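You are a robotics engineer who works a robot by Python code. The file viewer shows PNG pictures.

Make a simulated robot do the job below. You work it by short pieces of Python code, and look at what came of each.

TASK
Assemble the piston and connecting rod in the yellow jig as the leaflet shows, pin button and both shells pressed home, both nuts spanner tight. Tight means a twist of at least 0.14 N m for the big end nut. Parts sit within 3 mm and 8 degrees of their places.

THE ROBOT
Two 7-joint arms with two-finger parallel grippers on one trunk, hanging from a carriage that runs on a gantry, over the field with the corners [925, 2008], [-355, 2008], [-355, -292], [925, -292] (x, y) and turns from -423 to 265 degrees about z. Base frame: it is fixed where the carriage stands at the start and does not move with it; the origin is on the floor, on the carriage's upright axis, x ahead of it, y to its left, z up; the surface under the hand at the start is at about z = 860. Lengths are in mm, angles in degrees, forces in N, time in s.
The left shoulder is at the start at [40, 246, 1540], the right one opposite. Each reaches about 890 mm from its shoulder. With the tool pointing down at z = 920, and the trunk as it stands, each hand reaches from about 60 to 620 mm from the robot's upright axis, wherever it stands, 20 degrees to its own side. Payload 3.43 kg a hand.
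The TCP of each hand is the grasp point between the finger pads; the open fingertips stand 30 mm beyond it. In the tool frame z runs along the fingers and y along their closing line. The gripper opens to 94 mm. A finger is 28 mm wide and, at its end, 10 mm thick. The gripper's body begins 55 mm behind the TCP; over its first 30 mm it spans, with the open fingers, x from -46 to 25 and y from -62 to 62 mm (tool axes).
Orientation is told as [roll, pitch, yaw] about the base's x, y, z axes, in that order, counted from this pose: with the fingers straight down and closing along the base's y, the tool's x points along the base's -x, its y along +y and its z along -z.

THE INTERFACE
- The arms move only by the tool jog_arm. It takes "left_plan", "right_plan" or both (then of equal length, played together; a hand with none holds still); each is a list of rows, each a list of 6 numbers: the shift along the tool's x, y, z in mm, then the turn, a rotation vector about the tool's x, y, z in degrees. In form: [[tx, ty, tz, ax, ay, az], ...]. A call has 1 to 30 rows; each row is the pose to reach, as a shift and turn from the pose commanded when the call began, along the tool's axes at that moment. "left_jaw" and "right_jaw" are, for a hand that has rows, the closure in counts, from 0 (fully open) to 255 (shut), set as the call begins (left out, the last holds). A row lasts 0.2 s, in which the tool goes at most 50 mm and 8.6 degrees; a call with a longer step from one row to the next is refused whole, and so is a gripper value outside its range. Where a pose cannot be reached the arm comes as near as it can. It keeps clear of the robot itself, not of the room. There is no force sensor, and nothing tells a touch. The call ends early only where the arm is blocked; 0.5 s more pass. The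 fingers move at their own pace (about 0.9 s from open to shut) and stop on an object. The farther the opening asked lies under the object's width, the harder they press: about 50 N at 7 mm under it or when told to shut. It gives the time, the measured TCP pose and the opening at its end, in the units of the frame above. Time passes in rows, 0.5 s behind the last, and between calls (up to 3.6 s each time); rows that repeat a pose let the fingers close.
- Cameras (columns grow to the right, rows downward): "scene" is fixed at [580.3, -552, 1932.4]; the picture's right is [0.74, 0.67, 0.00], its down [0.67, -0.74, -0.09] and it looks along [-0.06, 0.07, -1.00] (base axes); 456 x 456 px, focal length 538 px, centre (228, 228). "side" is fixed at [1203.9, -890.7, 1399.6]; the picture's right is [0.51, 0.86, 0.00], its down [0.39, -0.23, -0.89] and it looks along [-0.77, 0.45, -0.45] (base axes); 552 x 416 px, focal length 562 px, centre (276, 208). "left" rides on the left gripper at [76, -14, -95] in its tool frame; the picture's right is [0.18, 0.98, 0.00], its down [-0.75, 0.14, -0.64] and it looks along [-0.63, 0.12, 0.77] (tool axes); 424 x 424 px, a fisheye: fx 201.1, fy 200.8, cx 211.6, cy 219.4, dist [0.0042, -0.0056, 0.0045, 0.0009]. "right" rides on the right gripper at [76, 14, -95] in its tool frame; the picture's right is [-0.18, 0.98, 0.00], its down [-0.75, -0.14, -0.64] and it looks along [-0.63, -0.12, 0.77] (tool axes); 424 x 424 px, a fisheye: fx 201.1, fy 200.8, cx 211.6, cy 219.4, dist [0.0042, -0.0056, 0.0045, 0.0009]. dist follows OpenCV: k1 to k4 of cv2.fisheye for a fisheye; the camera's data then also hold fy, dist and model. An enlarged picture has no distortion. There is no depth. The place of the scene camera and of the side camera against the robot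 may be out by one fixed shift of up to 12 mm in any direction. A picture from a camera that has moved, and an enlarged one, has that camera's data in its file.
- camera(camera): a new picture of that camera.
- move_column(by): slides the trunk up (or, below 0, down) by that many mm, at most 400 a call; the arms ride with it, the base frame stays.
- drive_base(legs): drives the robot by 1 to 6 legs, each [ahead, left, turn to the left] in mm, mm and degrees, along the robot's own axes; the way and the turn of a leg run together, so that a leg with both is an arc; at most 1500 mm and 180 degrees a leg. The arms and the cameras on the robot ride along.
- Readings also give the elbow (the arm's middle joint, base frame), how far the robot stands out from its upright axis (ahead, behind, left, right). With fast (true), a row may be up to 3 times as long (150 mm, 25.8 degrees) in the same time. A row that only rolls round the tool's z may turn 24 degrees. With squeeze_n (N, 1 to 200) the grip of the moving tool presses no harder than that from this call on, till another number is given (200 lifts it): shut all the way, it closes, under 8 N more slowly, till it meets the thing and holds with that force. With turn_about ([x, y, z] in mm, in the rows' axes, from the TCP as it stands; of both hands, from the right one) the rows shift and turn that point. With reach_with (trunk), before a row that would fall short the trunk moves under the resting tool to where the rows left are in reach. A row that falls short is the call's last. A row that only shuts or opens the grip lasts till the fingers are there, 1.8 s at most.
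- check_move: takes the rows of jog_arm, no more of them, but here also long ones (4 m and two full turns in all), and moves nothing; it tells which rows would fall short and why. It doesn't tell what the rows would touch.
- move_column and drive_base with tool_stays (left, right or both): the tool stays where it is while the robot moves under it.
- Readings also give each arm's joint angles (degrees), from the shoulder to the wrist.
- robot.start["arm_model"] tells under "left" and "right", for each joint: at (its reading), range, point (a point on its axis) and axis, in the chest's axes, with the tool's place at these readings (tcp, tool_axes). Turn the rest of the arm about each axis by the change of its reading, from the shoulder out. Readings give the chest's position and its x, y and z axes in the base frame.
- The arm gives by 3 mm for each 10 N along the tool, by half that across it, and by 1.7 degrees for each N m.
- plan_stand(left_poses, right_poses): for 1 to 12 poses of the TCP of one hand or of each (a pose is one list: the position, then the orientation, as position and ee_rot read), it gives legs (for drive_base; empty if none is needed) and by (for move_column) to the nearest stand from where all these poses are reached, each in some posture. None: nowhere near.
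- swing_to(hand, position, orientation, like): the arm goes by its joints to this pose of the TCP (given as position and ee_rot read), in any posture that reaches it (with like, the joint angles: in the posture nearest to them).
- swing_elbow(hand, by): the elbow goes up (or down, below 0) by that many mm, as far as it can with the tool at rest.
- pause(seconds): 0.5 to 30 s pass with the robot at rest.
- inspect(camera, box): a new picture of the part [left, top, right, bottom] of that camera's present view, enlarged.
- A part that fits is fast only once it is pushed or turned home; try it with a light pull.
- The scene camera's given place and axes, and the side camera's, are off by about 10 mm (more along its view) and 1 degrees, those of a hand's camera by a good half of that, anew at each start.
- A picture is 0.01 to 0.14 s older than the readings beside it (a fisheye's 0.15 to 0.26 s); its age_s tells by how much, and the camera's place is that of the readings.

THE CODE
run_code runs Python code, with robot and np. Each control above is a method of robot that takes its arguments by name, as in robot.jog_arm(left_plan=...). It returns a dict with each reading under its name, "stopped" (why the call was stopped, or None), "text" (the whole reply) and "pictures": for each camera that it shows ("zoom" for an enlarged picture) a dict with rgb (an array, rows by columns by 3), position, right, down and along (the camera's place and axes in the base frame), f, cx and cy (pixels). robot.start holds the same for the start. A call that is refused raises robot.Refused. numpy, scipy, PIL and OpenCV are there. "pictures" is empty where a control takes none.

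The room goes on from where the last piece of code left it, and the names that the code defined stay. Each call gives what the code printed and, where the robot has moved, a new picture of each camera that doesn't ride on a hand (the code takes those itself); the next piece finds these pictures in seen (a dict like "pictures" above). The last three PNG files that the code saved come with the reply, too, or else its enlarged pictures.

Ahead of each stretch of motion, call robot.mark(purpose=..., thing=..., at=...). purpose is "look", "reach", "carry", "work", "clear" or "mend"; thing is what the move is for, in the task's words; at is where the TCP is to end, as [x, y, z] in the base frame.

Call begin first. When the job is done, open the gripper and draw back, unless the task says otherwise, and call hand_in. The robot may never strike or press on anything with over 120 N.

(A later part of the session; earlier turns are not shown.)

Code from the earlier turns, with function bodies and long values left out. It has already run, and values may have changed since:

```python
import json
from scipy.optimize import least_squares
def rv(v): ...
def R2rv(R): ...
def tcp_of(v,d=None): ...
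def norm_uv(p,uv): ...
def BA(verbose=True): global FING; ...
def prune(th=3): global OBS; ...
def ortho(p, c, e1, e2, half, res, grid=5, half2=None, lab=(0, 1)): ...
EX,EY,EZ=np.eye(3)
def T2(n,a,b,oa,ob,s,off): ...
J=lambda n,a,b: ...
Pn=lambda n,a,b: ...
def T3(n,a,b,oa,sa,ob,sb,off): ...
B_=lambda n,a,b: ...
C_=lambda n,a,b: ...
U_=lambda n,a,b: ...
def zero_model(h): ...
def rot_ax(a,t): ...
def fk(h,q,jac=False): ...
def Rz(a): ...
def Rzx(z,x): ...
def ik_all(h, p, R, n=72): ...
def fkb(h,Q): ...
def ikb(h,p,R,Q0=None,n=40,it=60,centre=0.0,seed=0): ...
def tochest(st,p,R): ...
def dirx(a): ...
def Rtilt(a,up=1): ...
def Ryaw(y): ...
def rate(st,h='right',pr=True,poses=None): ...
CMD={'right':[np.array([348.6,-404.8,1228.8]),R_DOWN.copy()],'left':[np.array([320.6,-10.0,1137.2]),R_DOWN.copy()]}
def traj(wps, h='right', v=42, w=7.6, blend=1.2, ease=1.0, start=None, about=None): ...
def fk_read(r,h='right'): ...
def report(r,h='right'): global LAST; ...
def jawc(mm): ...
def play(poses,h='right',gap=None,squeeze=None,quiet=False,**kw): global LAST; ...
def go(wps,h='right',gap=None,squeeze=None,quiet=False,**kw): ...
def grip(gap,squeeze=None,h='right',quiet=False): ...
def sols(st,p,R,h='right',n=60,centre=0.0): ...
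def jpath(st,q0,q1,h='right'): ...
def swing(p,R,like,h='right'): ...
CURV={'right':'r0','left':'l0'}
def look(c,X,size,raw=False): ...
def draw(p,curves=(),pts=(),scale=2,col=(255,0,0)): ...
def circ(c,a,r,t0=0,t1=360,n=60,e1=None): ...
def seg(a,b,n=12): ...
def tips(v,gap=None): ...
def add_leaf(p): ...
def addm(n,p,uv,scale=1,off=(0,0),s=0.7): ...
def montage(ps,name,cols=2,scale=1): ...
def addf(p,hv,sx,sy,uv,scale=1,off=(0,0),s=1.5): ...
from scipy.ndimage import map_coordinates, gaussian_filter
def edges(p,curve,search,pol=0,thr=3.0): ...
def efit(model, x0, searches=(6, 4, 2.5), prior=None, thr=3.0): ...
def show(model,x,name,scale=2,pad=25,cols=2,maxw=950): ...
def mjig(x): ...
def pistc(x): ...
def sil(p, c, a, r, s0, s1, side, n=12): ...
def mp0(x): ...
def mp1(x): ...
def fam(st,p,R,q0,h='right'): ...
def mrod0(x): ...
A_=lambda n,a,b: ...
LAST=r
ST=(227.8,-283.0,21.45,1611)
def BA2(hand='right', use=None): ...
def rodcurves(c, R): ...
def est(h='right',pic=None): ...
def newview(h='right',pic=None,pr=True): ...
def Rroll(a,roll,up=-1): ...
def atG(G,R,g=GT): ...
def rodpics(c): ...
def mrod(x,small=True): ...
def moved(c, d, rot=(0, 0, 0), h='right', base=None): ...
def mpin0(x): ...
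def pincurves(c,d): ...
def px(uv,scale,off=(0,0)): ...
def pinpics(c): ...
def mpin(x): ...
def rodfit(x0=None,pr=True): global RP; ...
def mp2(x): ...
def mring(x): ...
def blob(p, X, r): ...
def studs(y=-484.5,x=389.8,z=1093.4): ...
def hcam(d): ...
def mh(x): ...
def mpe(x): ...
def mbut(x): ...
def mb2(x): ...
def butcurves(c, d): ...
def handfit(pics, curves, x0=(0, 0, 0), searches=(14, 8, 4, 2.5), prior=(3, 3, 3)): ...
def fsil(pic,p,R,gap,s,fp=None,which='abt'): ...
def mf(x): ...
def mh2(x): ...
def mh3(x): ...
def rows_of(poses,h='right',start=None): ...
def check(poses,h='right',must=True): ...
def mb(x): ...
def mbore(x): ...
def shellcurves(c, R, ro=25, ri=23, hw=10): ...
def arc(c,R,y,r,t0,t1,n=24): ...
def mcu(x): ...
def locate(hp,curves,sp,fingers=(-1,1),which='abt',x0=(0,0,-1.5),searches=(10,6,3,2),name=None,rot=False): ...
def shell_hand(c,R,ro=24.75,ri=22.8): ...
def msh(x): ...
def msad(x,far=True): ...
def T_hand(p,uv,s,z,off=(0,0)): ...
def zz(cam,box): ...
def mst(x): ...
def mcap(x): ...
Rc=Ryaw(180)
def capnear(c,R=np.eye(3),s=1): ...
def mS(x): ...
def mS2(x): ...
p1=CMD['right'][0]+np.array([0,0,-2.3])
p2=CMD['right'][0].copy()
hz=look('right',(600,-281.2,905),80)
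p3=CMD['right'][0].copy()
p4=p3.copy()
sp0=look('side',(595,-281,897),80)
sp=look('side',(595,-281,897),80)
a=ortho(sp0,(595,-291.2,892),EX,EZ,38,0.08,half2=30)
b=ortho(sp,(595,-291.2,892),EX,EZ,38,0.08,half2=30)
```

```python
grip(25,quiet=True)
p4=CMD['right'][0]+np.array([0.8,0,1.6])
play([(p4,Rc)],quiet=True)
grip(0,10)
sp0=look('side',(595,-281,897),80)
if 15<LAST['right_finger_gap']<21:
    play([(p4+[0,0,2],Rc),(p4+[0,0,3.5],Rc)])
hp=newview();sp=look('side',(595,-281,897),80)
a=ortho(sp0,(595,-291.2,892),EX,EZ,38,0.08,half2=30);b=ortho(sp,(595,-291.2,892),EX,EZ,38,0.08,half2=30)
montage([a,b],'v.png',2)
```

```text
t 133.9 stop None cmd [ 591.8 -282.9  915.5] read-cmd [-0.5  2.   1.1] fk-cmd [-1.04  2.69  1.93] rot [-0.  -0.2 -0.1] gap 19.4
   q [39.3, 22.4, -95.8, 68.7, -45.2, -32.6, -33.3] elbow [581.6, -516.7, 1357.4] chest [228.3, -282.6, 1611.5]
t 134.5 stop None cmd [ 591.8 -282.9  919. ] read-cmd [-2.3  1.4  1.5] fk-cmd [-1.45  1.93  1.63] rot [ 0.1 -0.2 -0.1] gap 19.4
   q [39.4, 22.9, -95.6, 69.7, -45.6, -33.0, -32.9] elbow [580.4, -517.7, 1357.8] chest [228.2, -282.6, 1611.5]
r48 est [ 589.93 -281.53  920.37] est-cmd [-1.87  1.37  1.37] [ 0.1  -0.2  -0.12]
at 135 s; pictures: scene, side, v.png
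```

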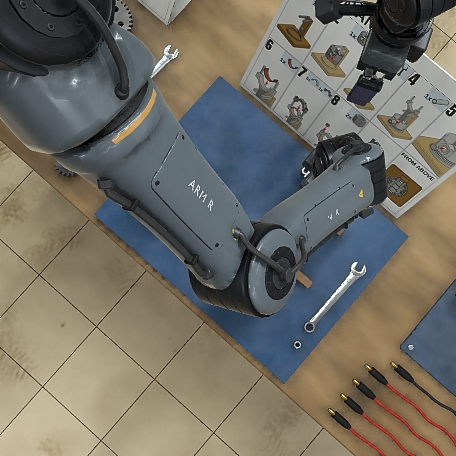

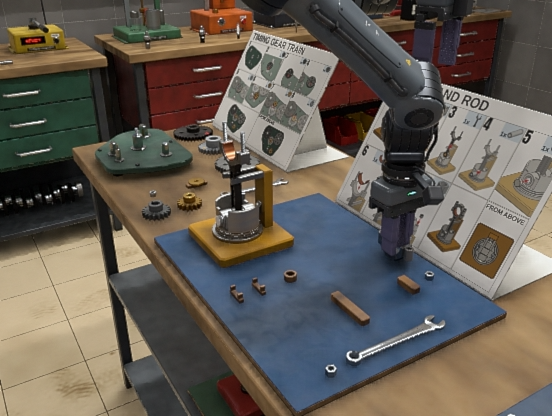

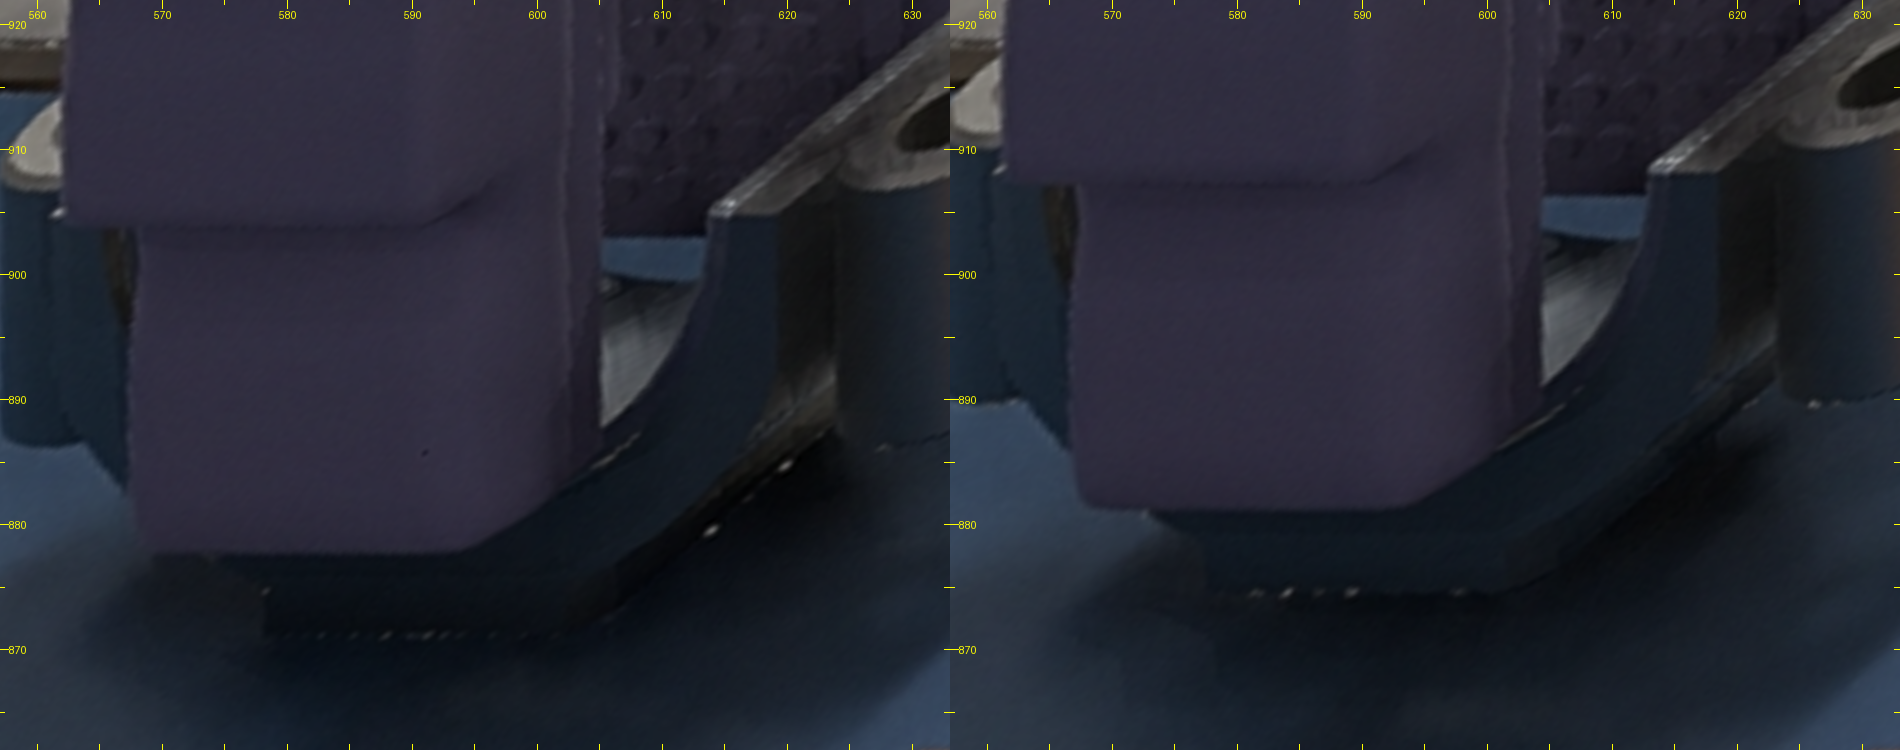

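```python
am=robot.start['arm_model']['right']
print(json.dumps(am)[:1800])
Ra=Rtilt(68,1);Rb=Rtilt(112,-1);print(Ra,Rb)
gB=np.array([0,0,20.])
Gp=np.array([590.3,-281.2,894.]);Gs=np.array([389.3,-486.2,1058.3+11])
q0=LAST['right_joint angles']
print('pick');_=sols(ST,atG(Gp,Ra,gB),Ra,n=80)
print('above studs');_=sols(ST,atG(Gs+[0,0,40],Rb,gB),Rb,n=80)
print('seated');_=sols(ST,atG(Gs,Rb,gB),Rb,n=80)
```

```text
{"at": [-39.31, 110.45, 19.95, 124.64, -63.89, 1.39, 135.34], "range": [[-66.0, 170.0], [-23.0, 147.0], [-147.0, 147.0], [2.0, 144.0], [-84.0, 84.0], [-115.0, 115.0], [-172.0, 172.0]], "point": [[40.0, -173.2, 0.0], [40.0, -246.2, 0.0], [62.5, -341.4, 27.5], [144.1, -559.9, 80.7], [347.2, -403.4, -43.1], [348.6, -404.8, -121.2], [348.6, -404.8, -176.2]], "axis": [[0.0, -1.0, 0.0], [-0.7737, 0.0, 0.6335], [0.2213, -0.937, 0.2703], [0.2941, 0.3284, 0.8976], [0.7106, -0.7032, 0.0245], [0.7034, 0.7108, -0.0001], [0.0, -0.0002, -1.0]], "slides": [false, false, false, false, false, false, false], "tcp": [348.6, -404.8, -311.2], "tool_axes": [[-1.0, 0.0007, 0.0], [0.0007, 1.0, -0.0002], [0.0, -0.0002, -1.0]]}
[[ 0.    1.    0.  ]
 [ 0.37 -0.    0.93]
 [ 0.93  0.   -0.37]] [[ 0.   -1.    0.  ]
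 [ 0.37  0.    0.93]
 [-0.93  0.    0.37]]
pick
[  15    7  -99    2   45   59 -114] m 0 elbow [ 438 -478 1282]
[ 16  -5  93  22 -43 -75  63] m 18 elbow [ 438 -463 1283]
[  17   13 -105   14   46   51 -112] m 12 elbow [ 456 -510 1286]
[ 15   4  84   3 -45 -62  67] m 1 elbow [ 458 -518 1287]
[  17   14 -106   15   46   50 -113] m 13 elbow [ 459 -515 1288]
[ 15   5  83   3 -45 -62  66] m 1 elbow [ 459 -519 1288]
[  17   14 -106   16   46   49 -113] m 14 elbow [ 460 -516 1288]
[ 19 -11 100  31 -32 -82  51] m 12 elbow [ 440 -429 1289]
[  18   16 -106   18   45   48 -114] m 16 elbow [ 465 -522 1290]
[ 21 -13 102  36 -20 -85  40] m 10 elbow [ 445 -411 1294]
[ 14  19 -51  28 -38  47 167] m 5 elbow [ 479 -543 1297]
[ 17  15 -49  17 -45  49 158] m 14 elbow [ 490 -516 1299]
[ 23 -14 102  39  -6 -86  27] m 9 elbow [ 453 -402 1299]
[ 18  15 -49  16 -46  49 157] m 14 elbow [ 492 -512 1300]
[ 24   7 121   3  45 -62 -23] m 1 elbow [ 494 -514 1301]
[  19   22  -99   32   31   47 -130] m 30 elbow [ 484 -554 1301]
[  13   24  -66   37  -15   48 -172] m 0 elbow [ 476 -570 1301]
[ 25 -14 102  39   6 -86  16] m 9 elbow [ 461 -401 1302]
[  18   23  -96   34   27   48 -134] m 32 elbow [ 485 -559 1303]
[  15   25  -75   39   -3   49 -160] m 12 elbow [ 480 -574 1304]
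[ 26 -11 103  35  24 -84   0] m 12 elbow [ 476 -412 1305]
[ 28  -3 111  22  43 -75 -20] m 20 elbow [ 497 -455 1305]
[ 27 -10 104  34  27 -84  -3] m 13 elbow [ 478 -415 1305]
[ 28  -4 110  23  42 -76 -19] m 19 elbow [ 496 -451 1305]
above studs
[-31  29 -32  57  66 115  78] m 0 elbow [ 283 -686 1337]
[149 147 141  58  62 109  70] m 0 elbow [ 296 -701 1345]
[-31  33 -40  58  62 109  70] m 6 elbow [ 296 -702 1346]
[ -9  48 -69  62 -52 102 -47] m 13 elbow [ 416 -725 1365]
[170 131 113  63 -50 101 -45] m 0 elbow [ 412 -728 1367]
[-12  49 -65  64 -47 101 -41] m 14 elbow [ 408 -731 1369]
[-28  45 -52  67  32  98  35] m 17 elbow [ 338 -742 1375]
[-17  50 -59  67 -34  98 -28] m 17 elbow [ 392 -742 1377]
[-27  48 -53  69  15  96  17] m 19 elbow [ 353 -750 1383]
[154 131 127  70   6  96  10] m 16 elbow [ 359 -751 1385]
[-26  49 -53  70   4  96   8] m 19 elbow [ 361 -752 1385]
[156 130 126  70  -9  96  -4] m 14 elbow [ 370 -751 1385]
[-26  49 -53  70   3  96   7] m 19 elbow [ 361 -752 1385]
[155 131 127  70   2  96   6] m 15 elbow [ 362 -752 1385]
[-24  49 -54  70  -5  96   0] m 19 elbow [ 367 -752 1385]
[155 131 127  70  -1  96   3] m 15 elbow [ 364 -752 1385]
[-24  49 -54  70  -5  96   0] m 19 elbow [ 367 -752 1385]
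seated
[-25  27 -39  44  51 115  60] m 0 elbow [ 306 -666 1319]
[-24  32 -45  48  43 110  50] m 5 elbow [ 317 -683 1328]
[ -5  41 -76  49 -40 108 -39] m 7 elbow [ 414 -691 1337]
[-23  38 -53  53  26 104  30] m 11 elbow [ 338 -705 1342]
[-22  40 -55  55  18 102  22] m 13 elbow [ 347 -711 1346]
[159 140 125  55  15 102  19] m 7 elbow [ 350 -713 1348]
[-20  41 -56  55  10 102  14] m 13 elbow [ 356 -715 1349]
[164 137 119  56  -9 102  -5] m 6 elbow [ 376 -715 1350]
[-19  42 -58  56   2 101   6] m 14 elbow [ 363 -716 1350]
[161 138 122  56   0 101   4] m 9 elbow [ 365 -716 1351]
[-19  42 -58  56   0 101   4] m 14 elbow [ 366 -716 1351]
[162 138 121  56  -1 101   3] m 8 elbow [ 367 -716 1351]
[-18  42 -59  56  -2 101   2] m 14 elbow [ 367 -716 1351]
[162 138 121  56  -3 101   1] m 8 elbow [ 369 -716 1351]
at 135 s; pictures: none, as the robot has not moved
```

```python
print(ST)
def hullpts(gap=94):
    g=gap/2;P=[]
    for sx in(-14.3,14.3):
        for s in(-1,1):
            for y in(g,g+11.4): P.append([sx,s*y,30.2])
    nf=len(P)
    for x in(-46,25):
        for y in(-62,62):
            for z in(-55,-110): P.append([x,y,z])
    for x in(62,100):
        for y in(-10,38):
            for z in(-80,-125): P.append([x,y,z])
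    return np.array(P,float)
HP=hullpts()
def qpose(q,st=ST):
    p,R,P,A=fkb('right',np.array(q,float)[None]);Rc_=Rz(st[2]);o=np.array([st[0],st[1],st[3]]);return Rc_@p[0]+o,Rc_@R[0],P[0]@Rc_.T+o
def nearq(p,R,q0,st=ST):
    Q,m,P=ikb('right',*tochest(st,p,R),Q0=np.array([q0],float),centre=0.0);return Q[0] if len(Q) else None
qa=nearq(np.array([590.3,-285,960.]),Rc,q0);Gpre=Gp-Ra[:,2]*45+[0,0,8]
qb=nearq(atG(Gpre,Ra,gB),Ra,[19,22,-99,32,31,47,-130]);print(qa,qb)
for t in np.linspace(0,1,11):
    p,R,P=qpose(qa+(qb-qa)*t);W=HP@R.T+p;print('%.1f'%t,np.round(p),'tips z',np.round(W[:8,2].min()),'ymax',np.round(W[:8,1].max()),'body z',np.round(W[8:,2].min()),'z',R[:,2],'elbow',np.round(P[3]))
wp=[(np.array([590.3,-283,935.]),Rc,20),(atG([590.3,-295,945],Ryaw(195),gB),Ryaw(195)),(atG(Gpre+[0,0,14],Ra,gB),Ra),(atG(Gp-Ra[:,2]*22,Ra,gB),Ra,15)]
tr=traj(wp,about=gB);print(len(tr));check(tr,must=False)
```

```text
(227.8, -283.0, 21.45, 1611)
[ 41.36  27.09 -93.35  79.18 -52.08 -35.8  -27.77] [  20.98   32.58 -104.81   45.79   35.49   42.62 -127.46]
0.0 [ 590. -285.  960.] tips z 930.0 ymax -227.0 body z 1015.0 z [ 0. -0. -1.] elbow [ 594. -539. 1373.]
0.1 [ 580. -278.  936.] tips z 899.0 ymax -216.0 body z 983.0 z [-0.06  0.11 -0.99] elbow [ 586. -546. 1366.]
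0.2 [ 576. -272.  917.] tips z 873.0 ymax -207.0 body z 954.0 z [-0.1   0.23 -0.97] elbow [ 578. -552. 1360.]
0.3 [ 577. -268.  902.] tips z 852.0 ymax -201.0 body z 930.0 z [-0.1   0.35 -0.93] elbow [ 569. -559. 1354.]
0.4 [ 581. -267.  892.] tips z 837.0 ymax -200.0 body z 908.0 z [-0.08  0.47 -0.88] elbow [ 561. -566. 1349.]
0.5 [ 588. -270.  886.] tips z 827.0 ymax -205.0 body z 888.0 z [-0.05  0.57 -0.82] elbow [ 552. -572. 1344.]
0.6 [ 595. -277.  886.] tips z 826.0 ymax -216.0 body z 875.0 z [-0.02  0.67 -0.74] elbow [ 543. -579. 1339.]
0.7 [ 600. -288.  890.] tips z 833.0 ymax -232.0 body z 869.0 z [ 0.01  0.76 -0.65] elbow [ 534. -586. 1335.]
0.8 [ 602. -303.  899.] tips z 849.0 ymax -253.0 body z 872.0 z [ 0.03  0.83 -0.56] elbow [ 525. -593. 1332.]
0.9 [ 599. -321.  912.] tips z 872.0 ymax -279.0 body z 884.0 z [ 0.03  0.88 -0.47] elbow [ 515. -600. 1329.]
1.0 [ 590. -341.  926.] tips z 902.0 ymax -308.0 body z 904.0 z [-0.    0.93 -0.37] elbow [ 506. -607. 1326.]
20
every row is in reach
at 135 s; pictures: scene, side
```

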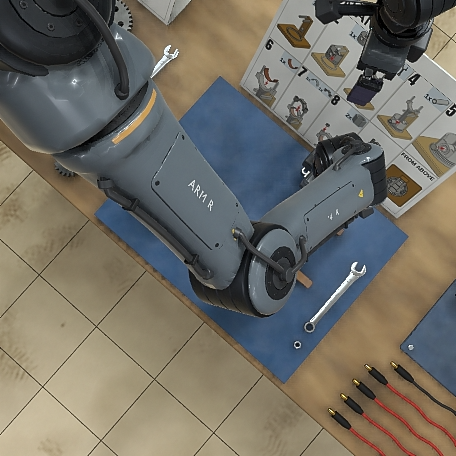

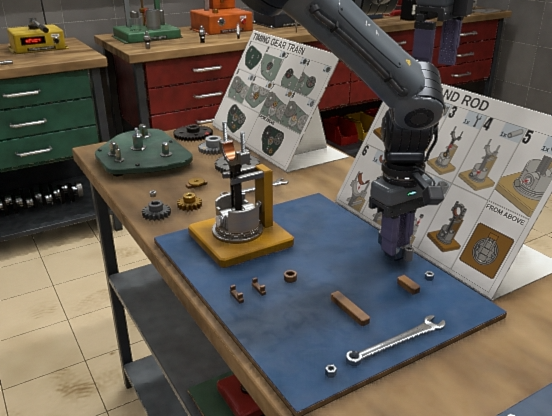

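```python
LO=np.array([r_[0] for r_ in am['range']]);HI=np.array([r_[1] for r_ in am['range']])
def flow(poses,q0,st=ST,k=0.03,show_=True,every=1):
    q=np.array(q0,float);out=[];prev=None
    for p,R in poses:
        pc,Rc_=tochest(st,p,R);qq=q.copy()
        def res(x):
            pp,RR,_,_=fkb('right',x[None]);m=(x-(LO+HI)/2)/((HI-LO)/2)
            return np.r_[(pp[0]-pc)*3,R2rv(RR[0]@Rc_.T)*10,(x-qq)*0.1,m**4*k*40]
        q=least_squares(res,np.clip(q,LO+.1,HI-.1),bounds=(LO,HI)).x;out.append(q)
        if show_ and (len(out)%every==0 or len(out)==len(poses)):
            W=HP@R.T+p;print(np.round(p).astype(int),np.round(q).astype(int),'dq',round(np.abs(q-qq).max()),'err %.1f'%np.linalg.norm(res(q)[:6]),'tips z',round(W[:8,2].min()),'y',round(W[:8,1].max()),'body',round(W[8:,2].min()))
    return np.array(out)
Rm=Ryaw(190)
wp=[(np.array([591.5,-283,938.]),Rc,20),(atG([590.3,-297,955],Rm,gB),Rm),(atG([590.3,-335,955],Rtilt(40,1)@Rz(25),gB),Rtilt(40,1)@Rz(25)),(atG(Gp-Ra[:,2]*50+[0,0,6],Ra,gB),Ra),(atG(Gp-Ra[:,2]*22,Ra,gB),Ra,15)]
tr=traj(wp,about=gB);print(len(tr));Qf=flow(tr,q0)
```

```text
20
[ 592 -283  927] [ 40  24 -95  71 -47 -33 -32] dq 1 err 0.0 tips z 897 y -225 body 982
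[ 591 -287  949] [ 41  26 -95  77 -50 -35 -32] dq 6 err 0.0 tips z 919 y -228 body 1004
[ 590 -296  971] [ 44  30 -96  84 -51 -35 -35] dq 7 err 0.0 tips z 940 y -236 body 1025
[ 590 -303  975] [ 44  34 -99  88 -45 -35 -43] dq 8 err 0.0 tips z 940 y -241 body 1024
[ 589 -308  975] [  44   37 -102   91  -36  -35  -53] dq 10 err 0.0 tips z 937 y -245 body 1017
[ 589 -314  974] [  45   40 -105   93  -27  -33  -63] dq 10 err 0.0 tips z 933 y -250 body 1010
[ 589 -320  974] [  44   43 -108   94  -19  -29  -73] dq 10 err 0.0 tips z 930 y -256 body 1003
[ 589 -325  973] [  44   45 -110   94  -12  -25  -82] dq 9 err 0.0 tips z 928 y -263 body 996
[ 589 -331  973] [  44   47 -112   94   -6  -20  -90] dq 8 err 0.0 tips z 926 y -271 body 989
[ 589 -336  972] [  43   48 -113   92   -1  -14  -98] dq 8 err 0.0 tips z 924 y -279 body 982
[ 590 -342  971] [  43   49 -115   90    3   -7 -105] dq 7 err 0.0 tips z 923 y -289 body 976
[ 590 -347  970] [  42   49 -116   88    6    0 -111] dq 7 err 0.0 tips z 922 y -297 body 969
[ 590 -348  963] [  39   48 -116   83   12    6 -116] dq 6 err 0.0 tips z 918 y -302 body 957
[ 590 -348  955] [  36   46 -115   78   19   13 -120] dq 7 err 0.0 tips z 913 y -304 body 944
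[ 590 -347  946] [  32   43 -114   70   25   21 -123] dq 8 err 0.0 tips z 909 y -307 body 931
[ 590 -347  937] [  28   40 -112   61   31   29 -125] dq 9 err 0.0 tips z 905 y -310 body 918
[ 590 -346  928] [  23   35 -107   50   35   39 -126] dq 11 err 0.1 tips z 902 y -311 body 907
[ 590 -337  920] [  20   31 -104   43   36   44 -127] dq 7 err 0.0 tips z 896 y -304 body 898
[ 590 -325  913] [  20   28 -103   39   35   45 -127] dq 4 err 0.0 tips z 888 y -292 body 891
[ 590 -320  910] [  19   26 -102   37   34   46 -127] dq 2 err 0.0 tips z 885 y -287 body 888
at 135 s; pictures: none, as the robot has not moved
```

```python
p4=CMD['right'][0].copy()
play([(p4-[0,0,2.2],Rc),(p4-[0,0,3.6],Rc)],quiet=True)
grip(28,quiet=True)
Rm=Ryaw(190);Rm2=Rtilt(40,1)@Rz(25)
wp=[(atG([591.5,-283,918],Rc,gB),Rc,22),(atG([590.3,-297,958],Rm,gB),Rm),(atG([590.3,-335,962],Rm2,gB),Rm2),(atG(Gp-Ra[:,2]*55+[0,0,10],Ra,gB),Ra),(atG(Gp-Ra[:,2]*36+[0,0,2],Ra,gB),Ra,12),(atG(Gp-Ra[:,2]*30+[0,0,2],Ra,gB),Ra,5)]
tr=traj(wp,about=gB);print(len(tr));check(tr)
robot.mark(purpose='reach',thing='cap',at=[float(v) for v in atG(Gp,Ra,gB)])
play(tr,gap=94,squeeze=60)
hp=newview();hz=look('right',(590.3,-281.2,895),125);sp=look('side',(600,-300,900),140);sc=look('scene',(590,-295,905),130)
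montage([hp,hz,sp,sc],'v.png',2,1.6)
```

```text
21
every row is in reach
t 140.9 stop None cmd [ 590.3  -327.56  914.73] read-cmd [-0.9   0.76  2.27] fk-cmd [-0.83  2.17  3.49] rot [ 0.1  -0.22 -0.16] gap 94.1
   q [20.7, 28.2, -106.9, 39.9, 39.2, 42.3, -123.6] elbow [499.2, -585.0, 1316.5] chest [228.3, -282.6, 1611.6]
r49 est [ 589.23 -326.3   917.45] est-cmd [-1.07  1.26  2.72] [ 0.1  -0.24 -0.19]
at 141 s; pictures: scene, side, v.png
```

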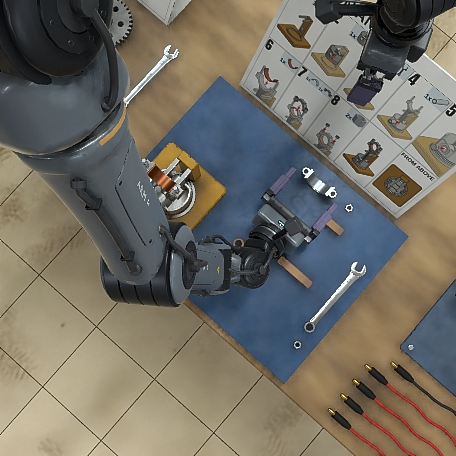

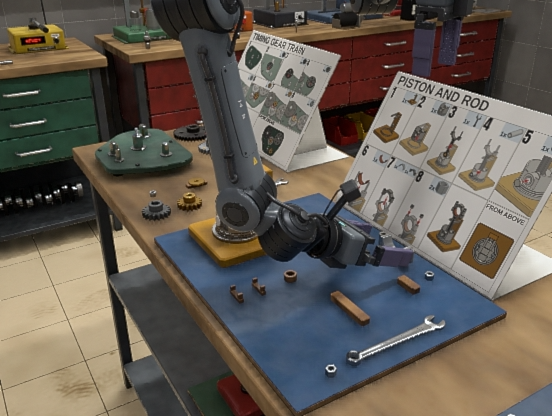

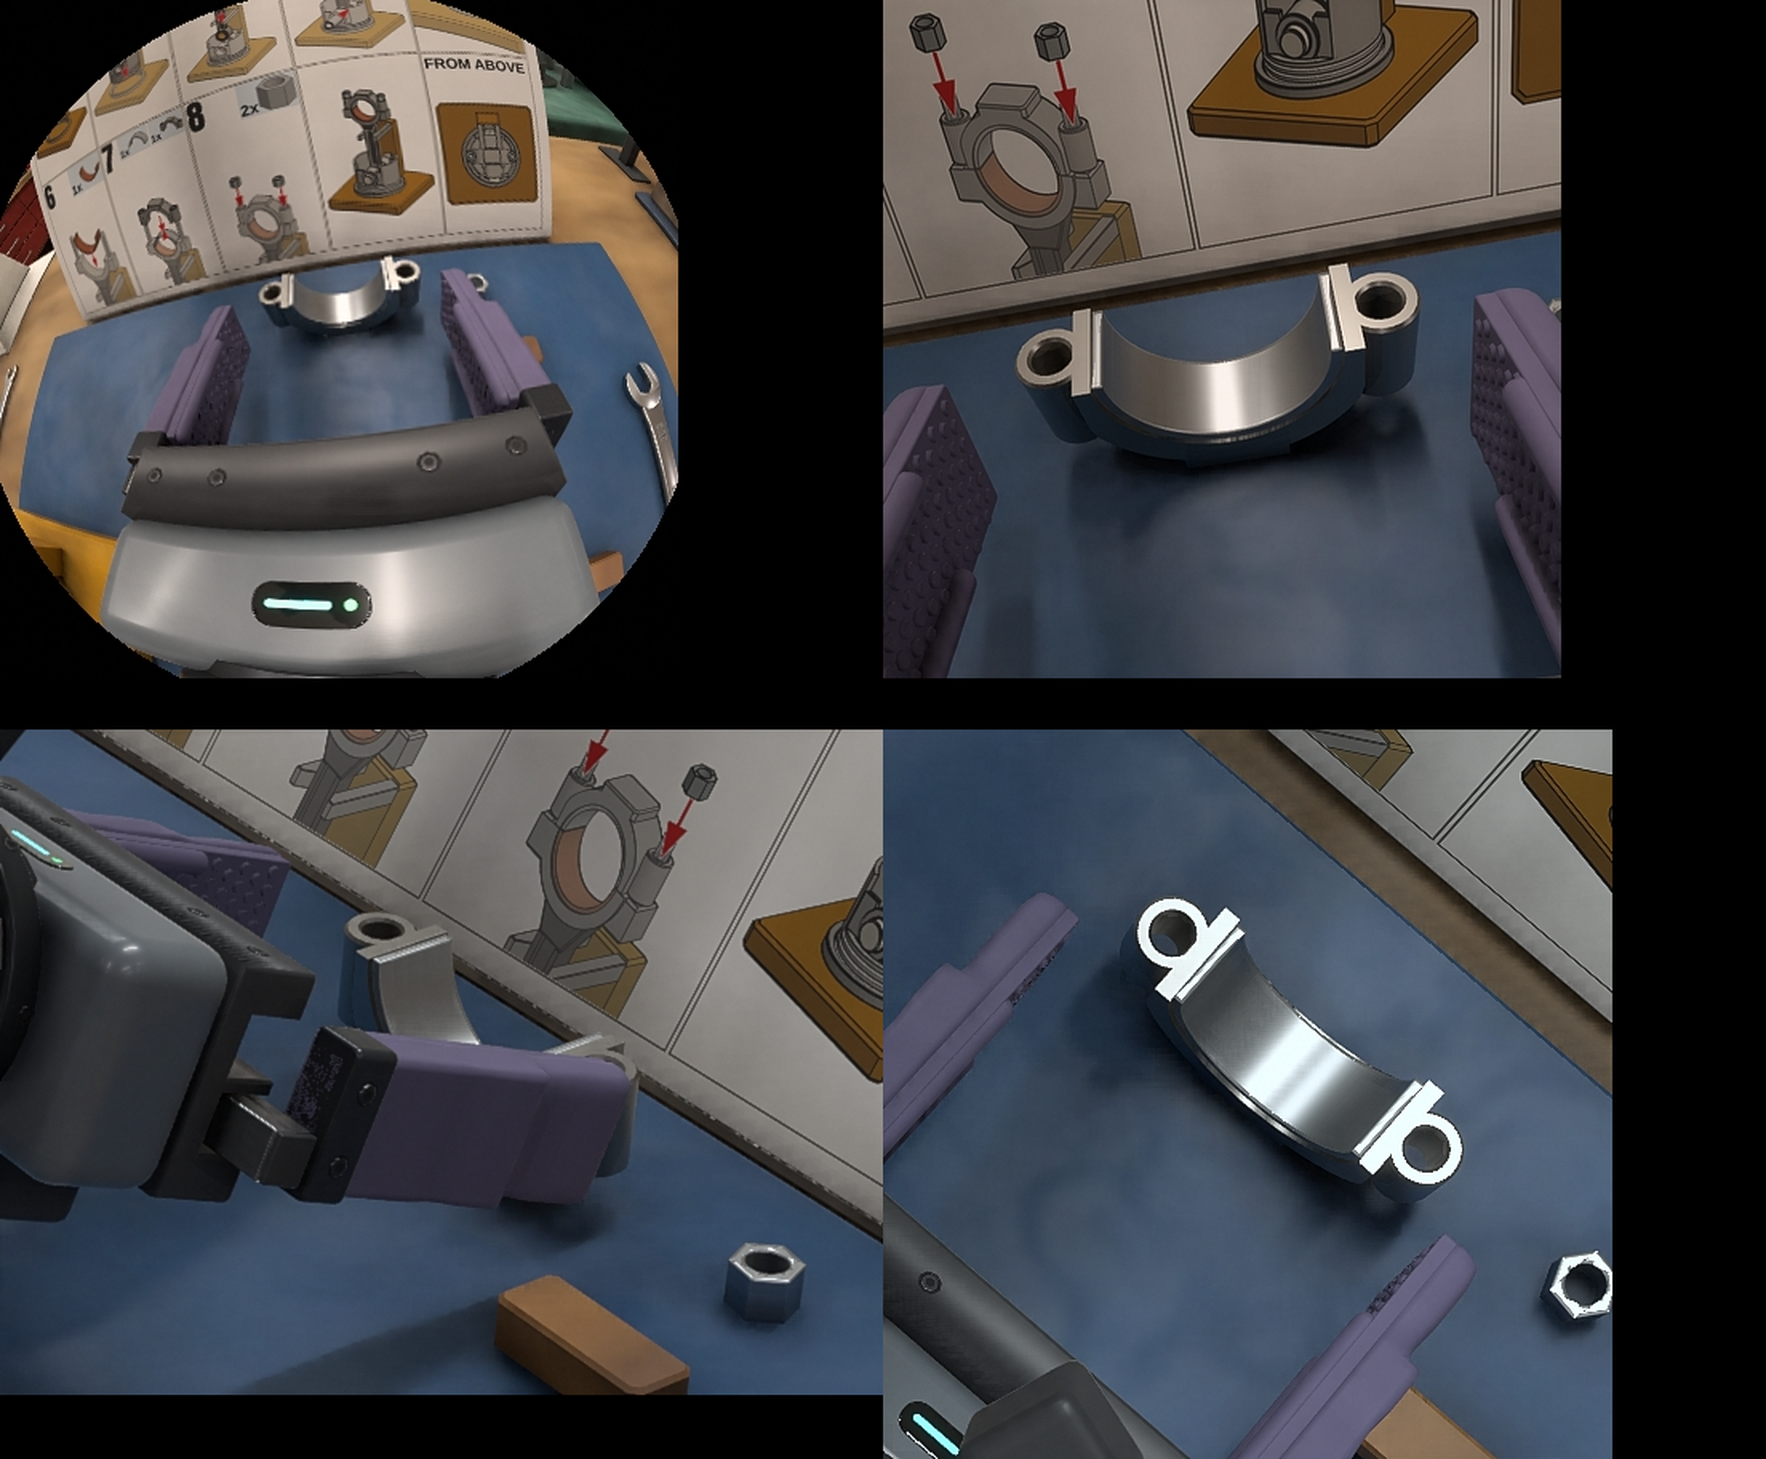

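```python
def capc(c,R,which='hb'):
    u,w,n=R.T;o=[]
    for s in(-1,1):
        if 'h' in which: o.append(circ(c+u*s*33.68,n,4.86))
        if 'b' in which: o.append(circ(c+u*s*33.68,n,7.0,-100,100,e1=u*s))
    return o
def mk(x):
    R=Rz(x[3]);return [(sc,c) for c in capc(x[:3],R)]+[(sp,circ(x[:3]-R[:,0]*33.68,EZ,4.86))]
xk=efit(mk,[590.3,-281.2,905,0],prior=(3,3,.5,3))
cC=xk[:3].copy();RC=Rz(xk[3])
Tp,TR=tcp_of(CURV['right']);g=LAST['right_finger_gap']
hz['_g']=gaussian_filter(hz['rgb'].astype(np.float32),(0.8,0.8,0))
def mT(x):
    q=dict(hz);q['position']=hz['position']+x[:3];o=[(q,c) for c in capc(cC,RC)]
    for s in(-1,1): o+=fsil(sc,Tp+x[:3],TR,g,s,which='abt')
    o+=fsil(sp,Tp+x[:3],TR,g,1,which='abt')
    return o
x=efit(mT,[0.3,-0.5,-1],(8,5,3,2),prior=(2,2,2),thr=1.5);show(mT,x,'loc.png',maxw=650,cols=3)
T=Tp+x;print('TCP',T,'minus cmd',T-CMD['right'][0],'G',T+TR@gB)
```

```text
fit [ 590.73 -279.76  905.08    0.17] sd [0.04 0.04 0.08 0.06] n 282 med 0.19
fit [ 0.19  0.39 -1.67] sd [0.04 0.09 0.1 ] n 241 med 0.18
TCP [ 589.42 -325.91  915.77] minus cmd [-0.88  1.65  1.04] G [ 589.51 -307.35  908.31]
at 141 s; pictures: loc.png
```

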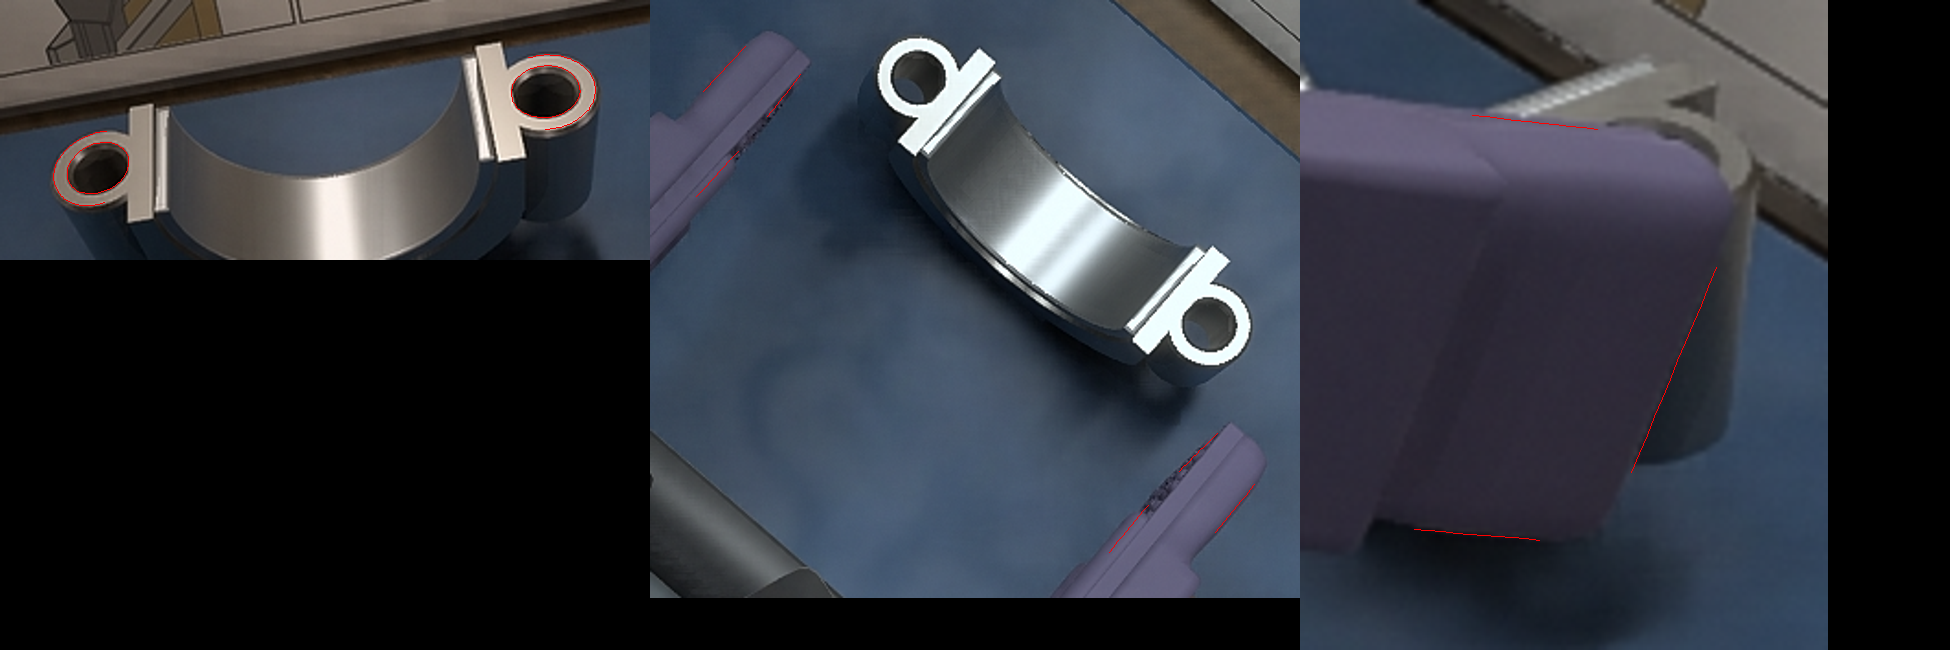

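```python
Gnow=T+TR@gB;Gt=np.array([cC[0],cC[1],894.3])
pt_,Rt_=moved(Gnow,Gt-Gnow,rot=(0,0.2,0.33))
go([(pt_-Ra[:,2]*7+[0,0,.3],Rt_,14),(pt_,Rt_,5)])
hp=newview();hz=look('right',(590.3,-281.2,895),125);sp=look('side',(610,-320,895),170);sc=look('scene',(590,-285,905),130)
Tp,TR=tcp_of(CURV['right']);g=LAST['right_finger_gap']
hz['_g']=gaussian_filter(hz['rgb'].astype(np.float32),(0.8,0.8,0))
x=efit(mT,[0.2,0.3,-1.6],(8,5,3,2),prior=(2,2,2),thr=1.5)
T=Tp+x;print('TCP',T,'minus cmd',T-CMD['right'][0],'G',T+TR@gB)
montage([hz,sp,sc],'v.png',3,1.2)
```

```text
t 142.1 stop None cmd [ 591.66 -299.96  900.71] read-cmd [-0.26  1.56  0.09] fk-cmd [-1.04  2.41  2.63] rot [ 0.1  -0.42 -0.09] gap 94.1
   q [19.1, 20.9, -102.6, 29.6, 36.0, 46.6, -124.5] elbow [484.0, -545.3, 1298.8] chest [228.2, -282.5, 1611.6]
r50 est [ 590.85 -298.19  902.49] est-cmd [-0.81  1.78  1.78] [ 0.11 -0.4  -0.09]
fit [ 0.2  -1.63 -1.07] sd [0.03 0.08 0.1 ] n 243 med 0.12
TCP [ 591.05 -299.82  901.42] minus cmd [-0.61  0.14  0.71] G [ 590.99 -281.26  893.96]
at 142 s; pictures: scene, side, v.png
```

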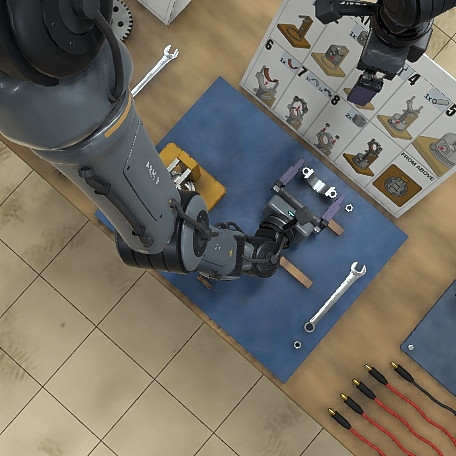

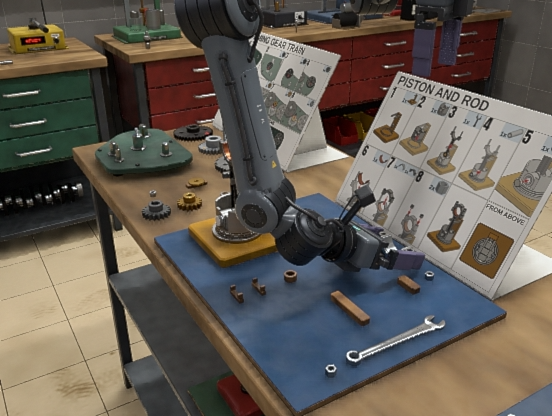

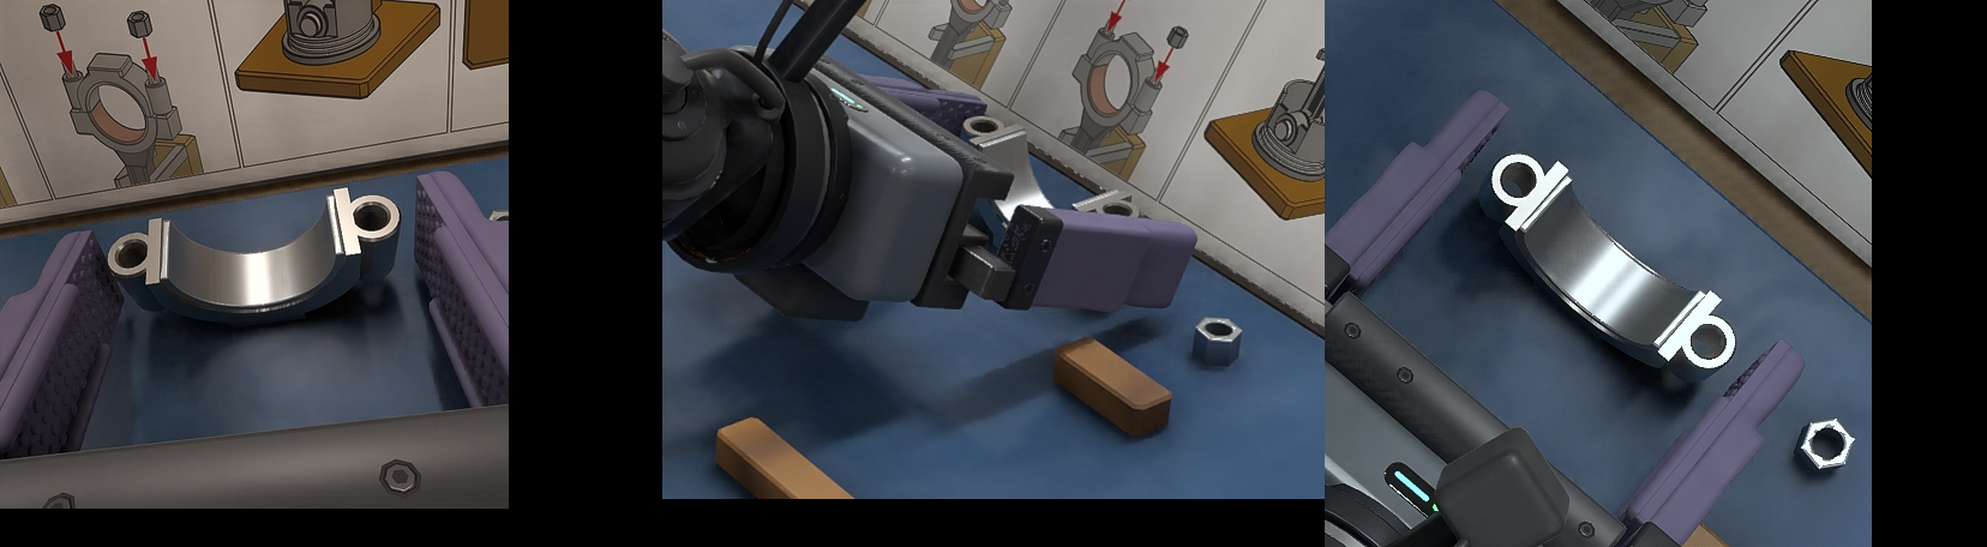

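```python
grip(0,35)
hp=newview();hz=look('right',(590.3,-281.2,895),110);sp=look('side',(600,-290,895),110);sc=look('scene',(590,-282,905),110)
Tp,TR=tcp_of(CURV['right']);g=LAST['right_finger_gap']
def mk(x):
    R=Rz(x[3])@rv([x[4],0,0]);return [(sc,c) for c in capc(x[:3],R)]+[(sp,circ(x[:3]-R[:,0]*33.68,R[:,2],4.86))]+[(sc,seg(x[:3]+R@[s*29,y*8,0],x[:3]+R@[s*29,y*10.5,0],4)) for s in(-1,1) for y in(-1,1)]
xk=efit(mk,[*cC,0.17,0],prior=(3,3,.5,3,0.01));cC=xk[:3].copy();RC=Rz(xk[3])
hz['_g']=gaussian_filter(hz['rgb'].astype(np.float32),(0.8,0.8,0))
x=efit(mT,[0.2,-0.5,-1.3],(8,5,3,2),prior=(2,2,2),thr=1.5);T=Tp+x
capT=TR.T@(cC-T);capR=TR.T@RC;print('cap in tool',capT,R2rv(capR@Ra))
montage([hz,sp,sc],'v.png',3,1.2)
def Rf(a,roll): return Rtilt(a,1)@Rz(roll)
G0=CMD['right'][0]+CMD['right'][1]@gB
way=[(G0+[0,-3,16],68,0,16),(G0+[-2,-40,70],72,8,36),((565,-420,1030),84,62,42),((515,-515,1085),98,120,42),((440,-528,1114),110,172,42),((398,-512,1117),112,180,30),((389.3,-490,1116),112,180,16),((389.3,-487.2,1112),112,180,4)]
wp=[(atG(G_,Rf(a_,r_),gB),Rf(a_,r_),v_,8.0) for G_,a_,r_,v_ in way]
tr=traj(wp,about=gB);print(len(tr));Qf=flow(tr,LAST['right_joint angles'],every=2);check(tr,must=False)
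for p,R in tr[8::3]:
    W=HP@R.T+p;print(np.round(p+R@gB),'hull min',np.round(W.min(0)),'body ymax',round(W[8:,1].max()))
```

```text
t 143.9 stop None cmd [ 591.66 -299.96  900.71] read-cmd [ 0.14  1.76 -0.11] fk-cmd [-0.24  2.43  2.29] rot [ 0.1  -0.42 -0.09] gap 82.0
   q [19.1, 20.7, -102.5, 29.2, 35.9, 46.8, -124.5] elbow [481.1, -543.9, 1300.5] chest [228.3, -282.6, 1611.6]
r51 est [ 591.39 -298.01  902.25] est-cmd [-0.26  1.95  1.53] [ 0.09 -0.41 -0.06]
fit [ 590.97 -279.76  905.08    0.14    0.  ] sd [0.03 0.04 0.07 0.06 0.01] n 301 med 0.17
fit [-0.55  0.7  -1.67] sd [0.03 0.06 0.07] n 258 med 0.21
cap in tool [10.73  0.23 14.61] [-0.04 -0.08  0.24]
30
[ 591 -310  927] [  22   29 -107   44   37   41 -123] dq 11 err 0.1 tips z 901 y -277 body 902
[ 588 -347  973] [  24   40 -107   59   38   42 -116] dq 5 err 0.0 tips z 940 y -311 body 935
[ 581 -375  991] [  20   45 -101   61   37   48 -104] dq 6 err 0.0 tips z 946 y -338 body 937
[ 574 -403 1009] [ 15  48 -95  63  36  54 -90] dq 7 err 0.0 tips z 954 y -365 body 944
[ 567 -431 1027] [  9  51 -87  65  35  60 -77] dq 7 err 0.0 tips z 967 y -395 body 957
[ 556 -457 1041] [  3  53 -79  66  33  66 -64] dq 6 err 0.0 tips z 980 y -424 body 972
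[ 543 -482 1054] [ -3  54 -71  65  30  74 -51] dq 6 err 0.0 tips z 996 y -451 body 990
[ 530 -507 1067] [-10  54 -61  65  25  81 -40] dq 6 err 0.0 tips z 1010 y -473 body 994
[ 516 -531 1080] [-17  54 -52  65  18  86 -29] dq 5 err 0.0 tips z 1027 y -494 body 984
[ 496 -538 1089] [-20  54 -50  66  12  90 -21] dq 4 err 0.0 tips z 1043 y -499 body 970
[ 474 -542 1096] [-21  53 -49  66   5  94 -14] dq 4 err 0.0 tips z 1062 y -503 body 963
[ 452 -545 1103] [-23  53 -48  67  -2  97  -7] dq 3 err 0.0 tips z 1084 y -508 body 963
[ 415 -537 1109] [-25  52 -50  68  -7  99  -2] dq 2 err 0.0 tips z 1103 y -503 body 968
[ 391 -512 1108] [-25  51 -53  71  -7  96  -2] dq 2 err 0.0 tips z 1106 y -478 body 969
[ 389 -506 1105] [-25  50 -53  71  -7  96  -2] dq 0 err 0.0 tips z 1103 y -472 body 965
every row is in reach
[ 571. -398. 1015.] hull min [ 497. -538.  950.] body ymax -463
[ 556. -437. 1040.] hull min [ 495. -582.  972.] body ymax -508
[ 536. -475. 1062.] hull min [ 487. -618.  993.] body ymax -547
[ 516. -511. 1083.] hull min [ 447. -652.  984.] body ymax -577
[ 485. -520. 1097.] hull min [ 409. -663.  966.] body ymax -581
[ 452. -526. 1109.] hull min [ 380. -668.  963.] body ymax -585
[ 396. -506. 1117.] hull min [ 334. -644.  970.] body ymax -562
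[ 389. -487. 1112.] hull min [ 327. -625.  965.] body ymax -542
at 144 s; pictures: scene, side, v.png
```

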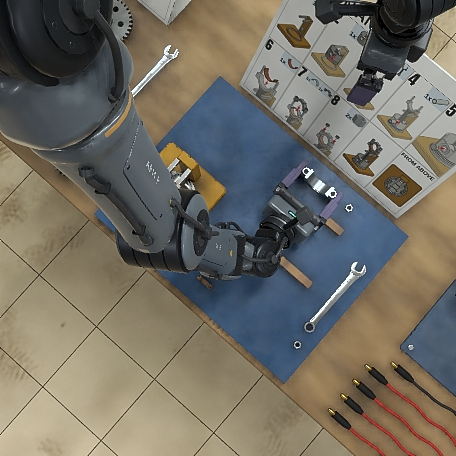

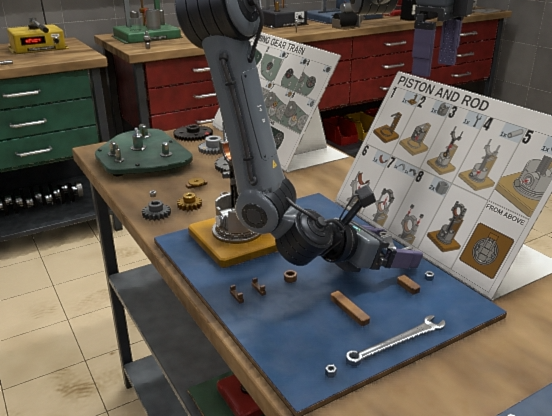

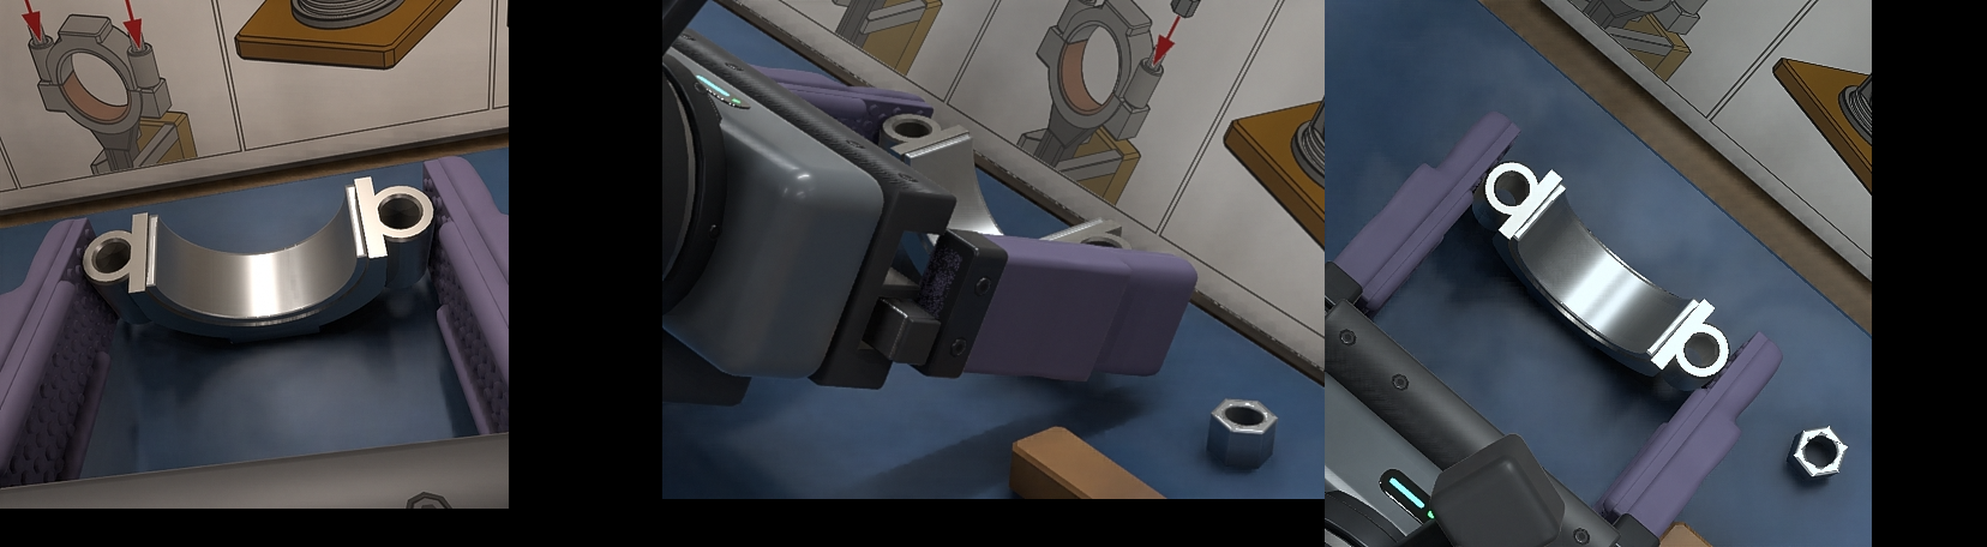

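```python
cc_=T+TR@np.array([80,14,-100.])
a=look('side',cc_,110);b=look('scene',cc_,110)
ia=ortho(a,T+TR@np.array([75,30,-100.]),TR[:,2],TR[:,0],55,0.14);ib=ortho(b,T+TR@np.array([90,14,-100.]),TR[:,1],TR[:,2],55,0.14)
def box(lo,hi):
    o=[]
    for i in range(3):
        j,k=[m for m in range(3) if m!=i]
        for u in(lo[j],hi[j]):
            for v in(lo[k],hi[k]):
                A=np.zeros(3);B=np.zeros(3);A[i]=lo[i];B[i]=hi[i];A[j]=B[j]=u;A[k]=B[k]=v;o.append(seg(A,B,3)@TR.T+T)
    return o
cs=box([62,-10,-125],[100,38,-80])
montage([draw(a,cs,[T+TR@[76,14,-95]],1.7),draw(b,cs,[T+TR@[76,14,-95]],1.7)],'v.png',2)
```

```text
at 144 s; pictures: v.png
```

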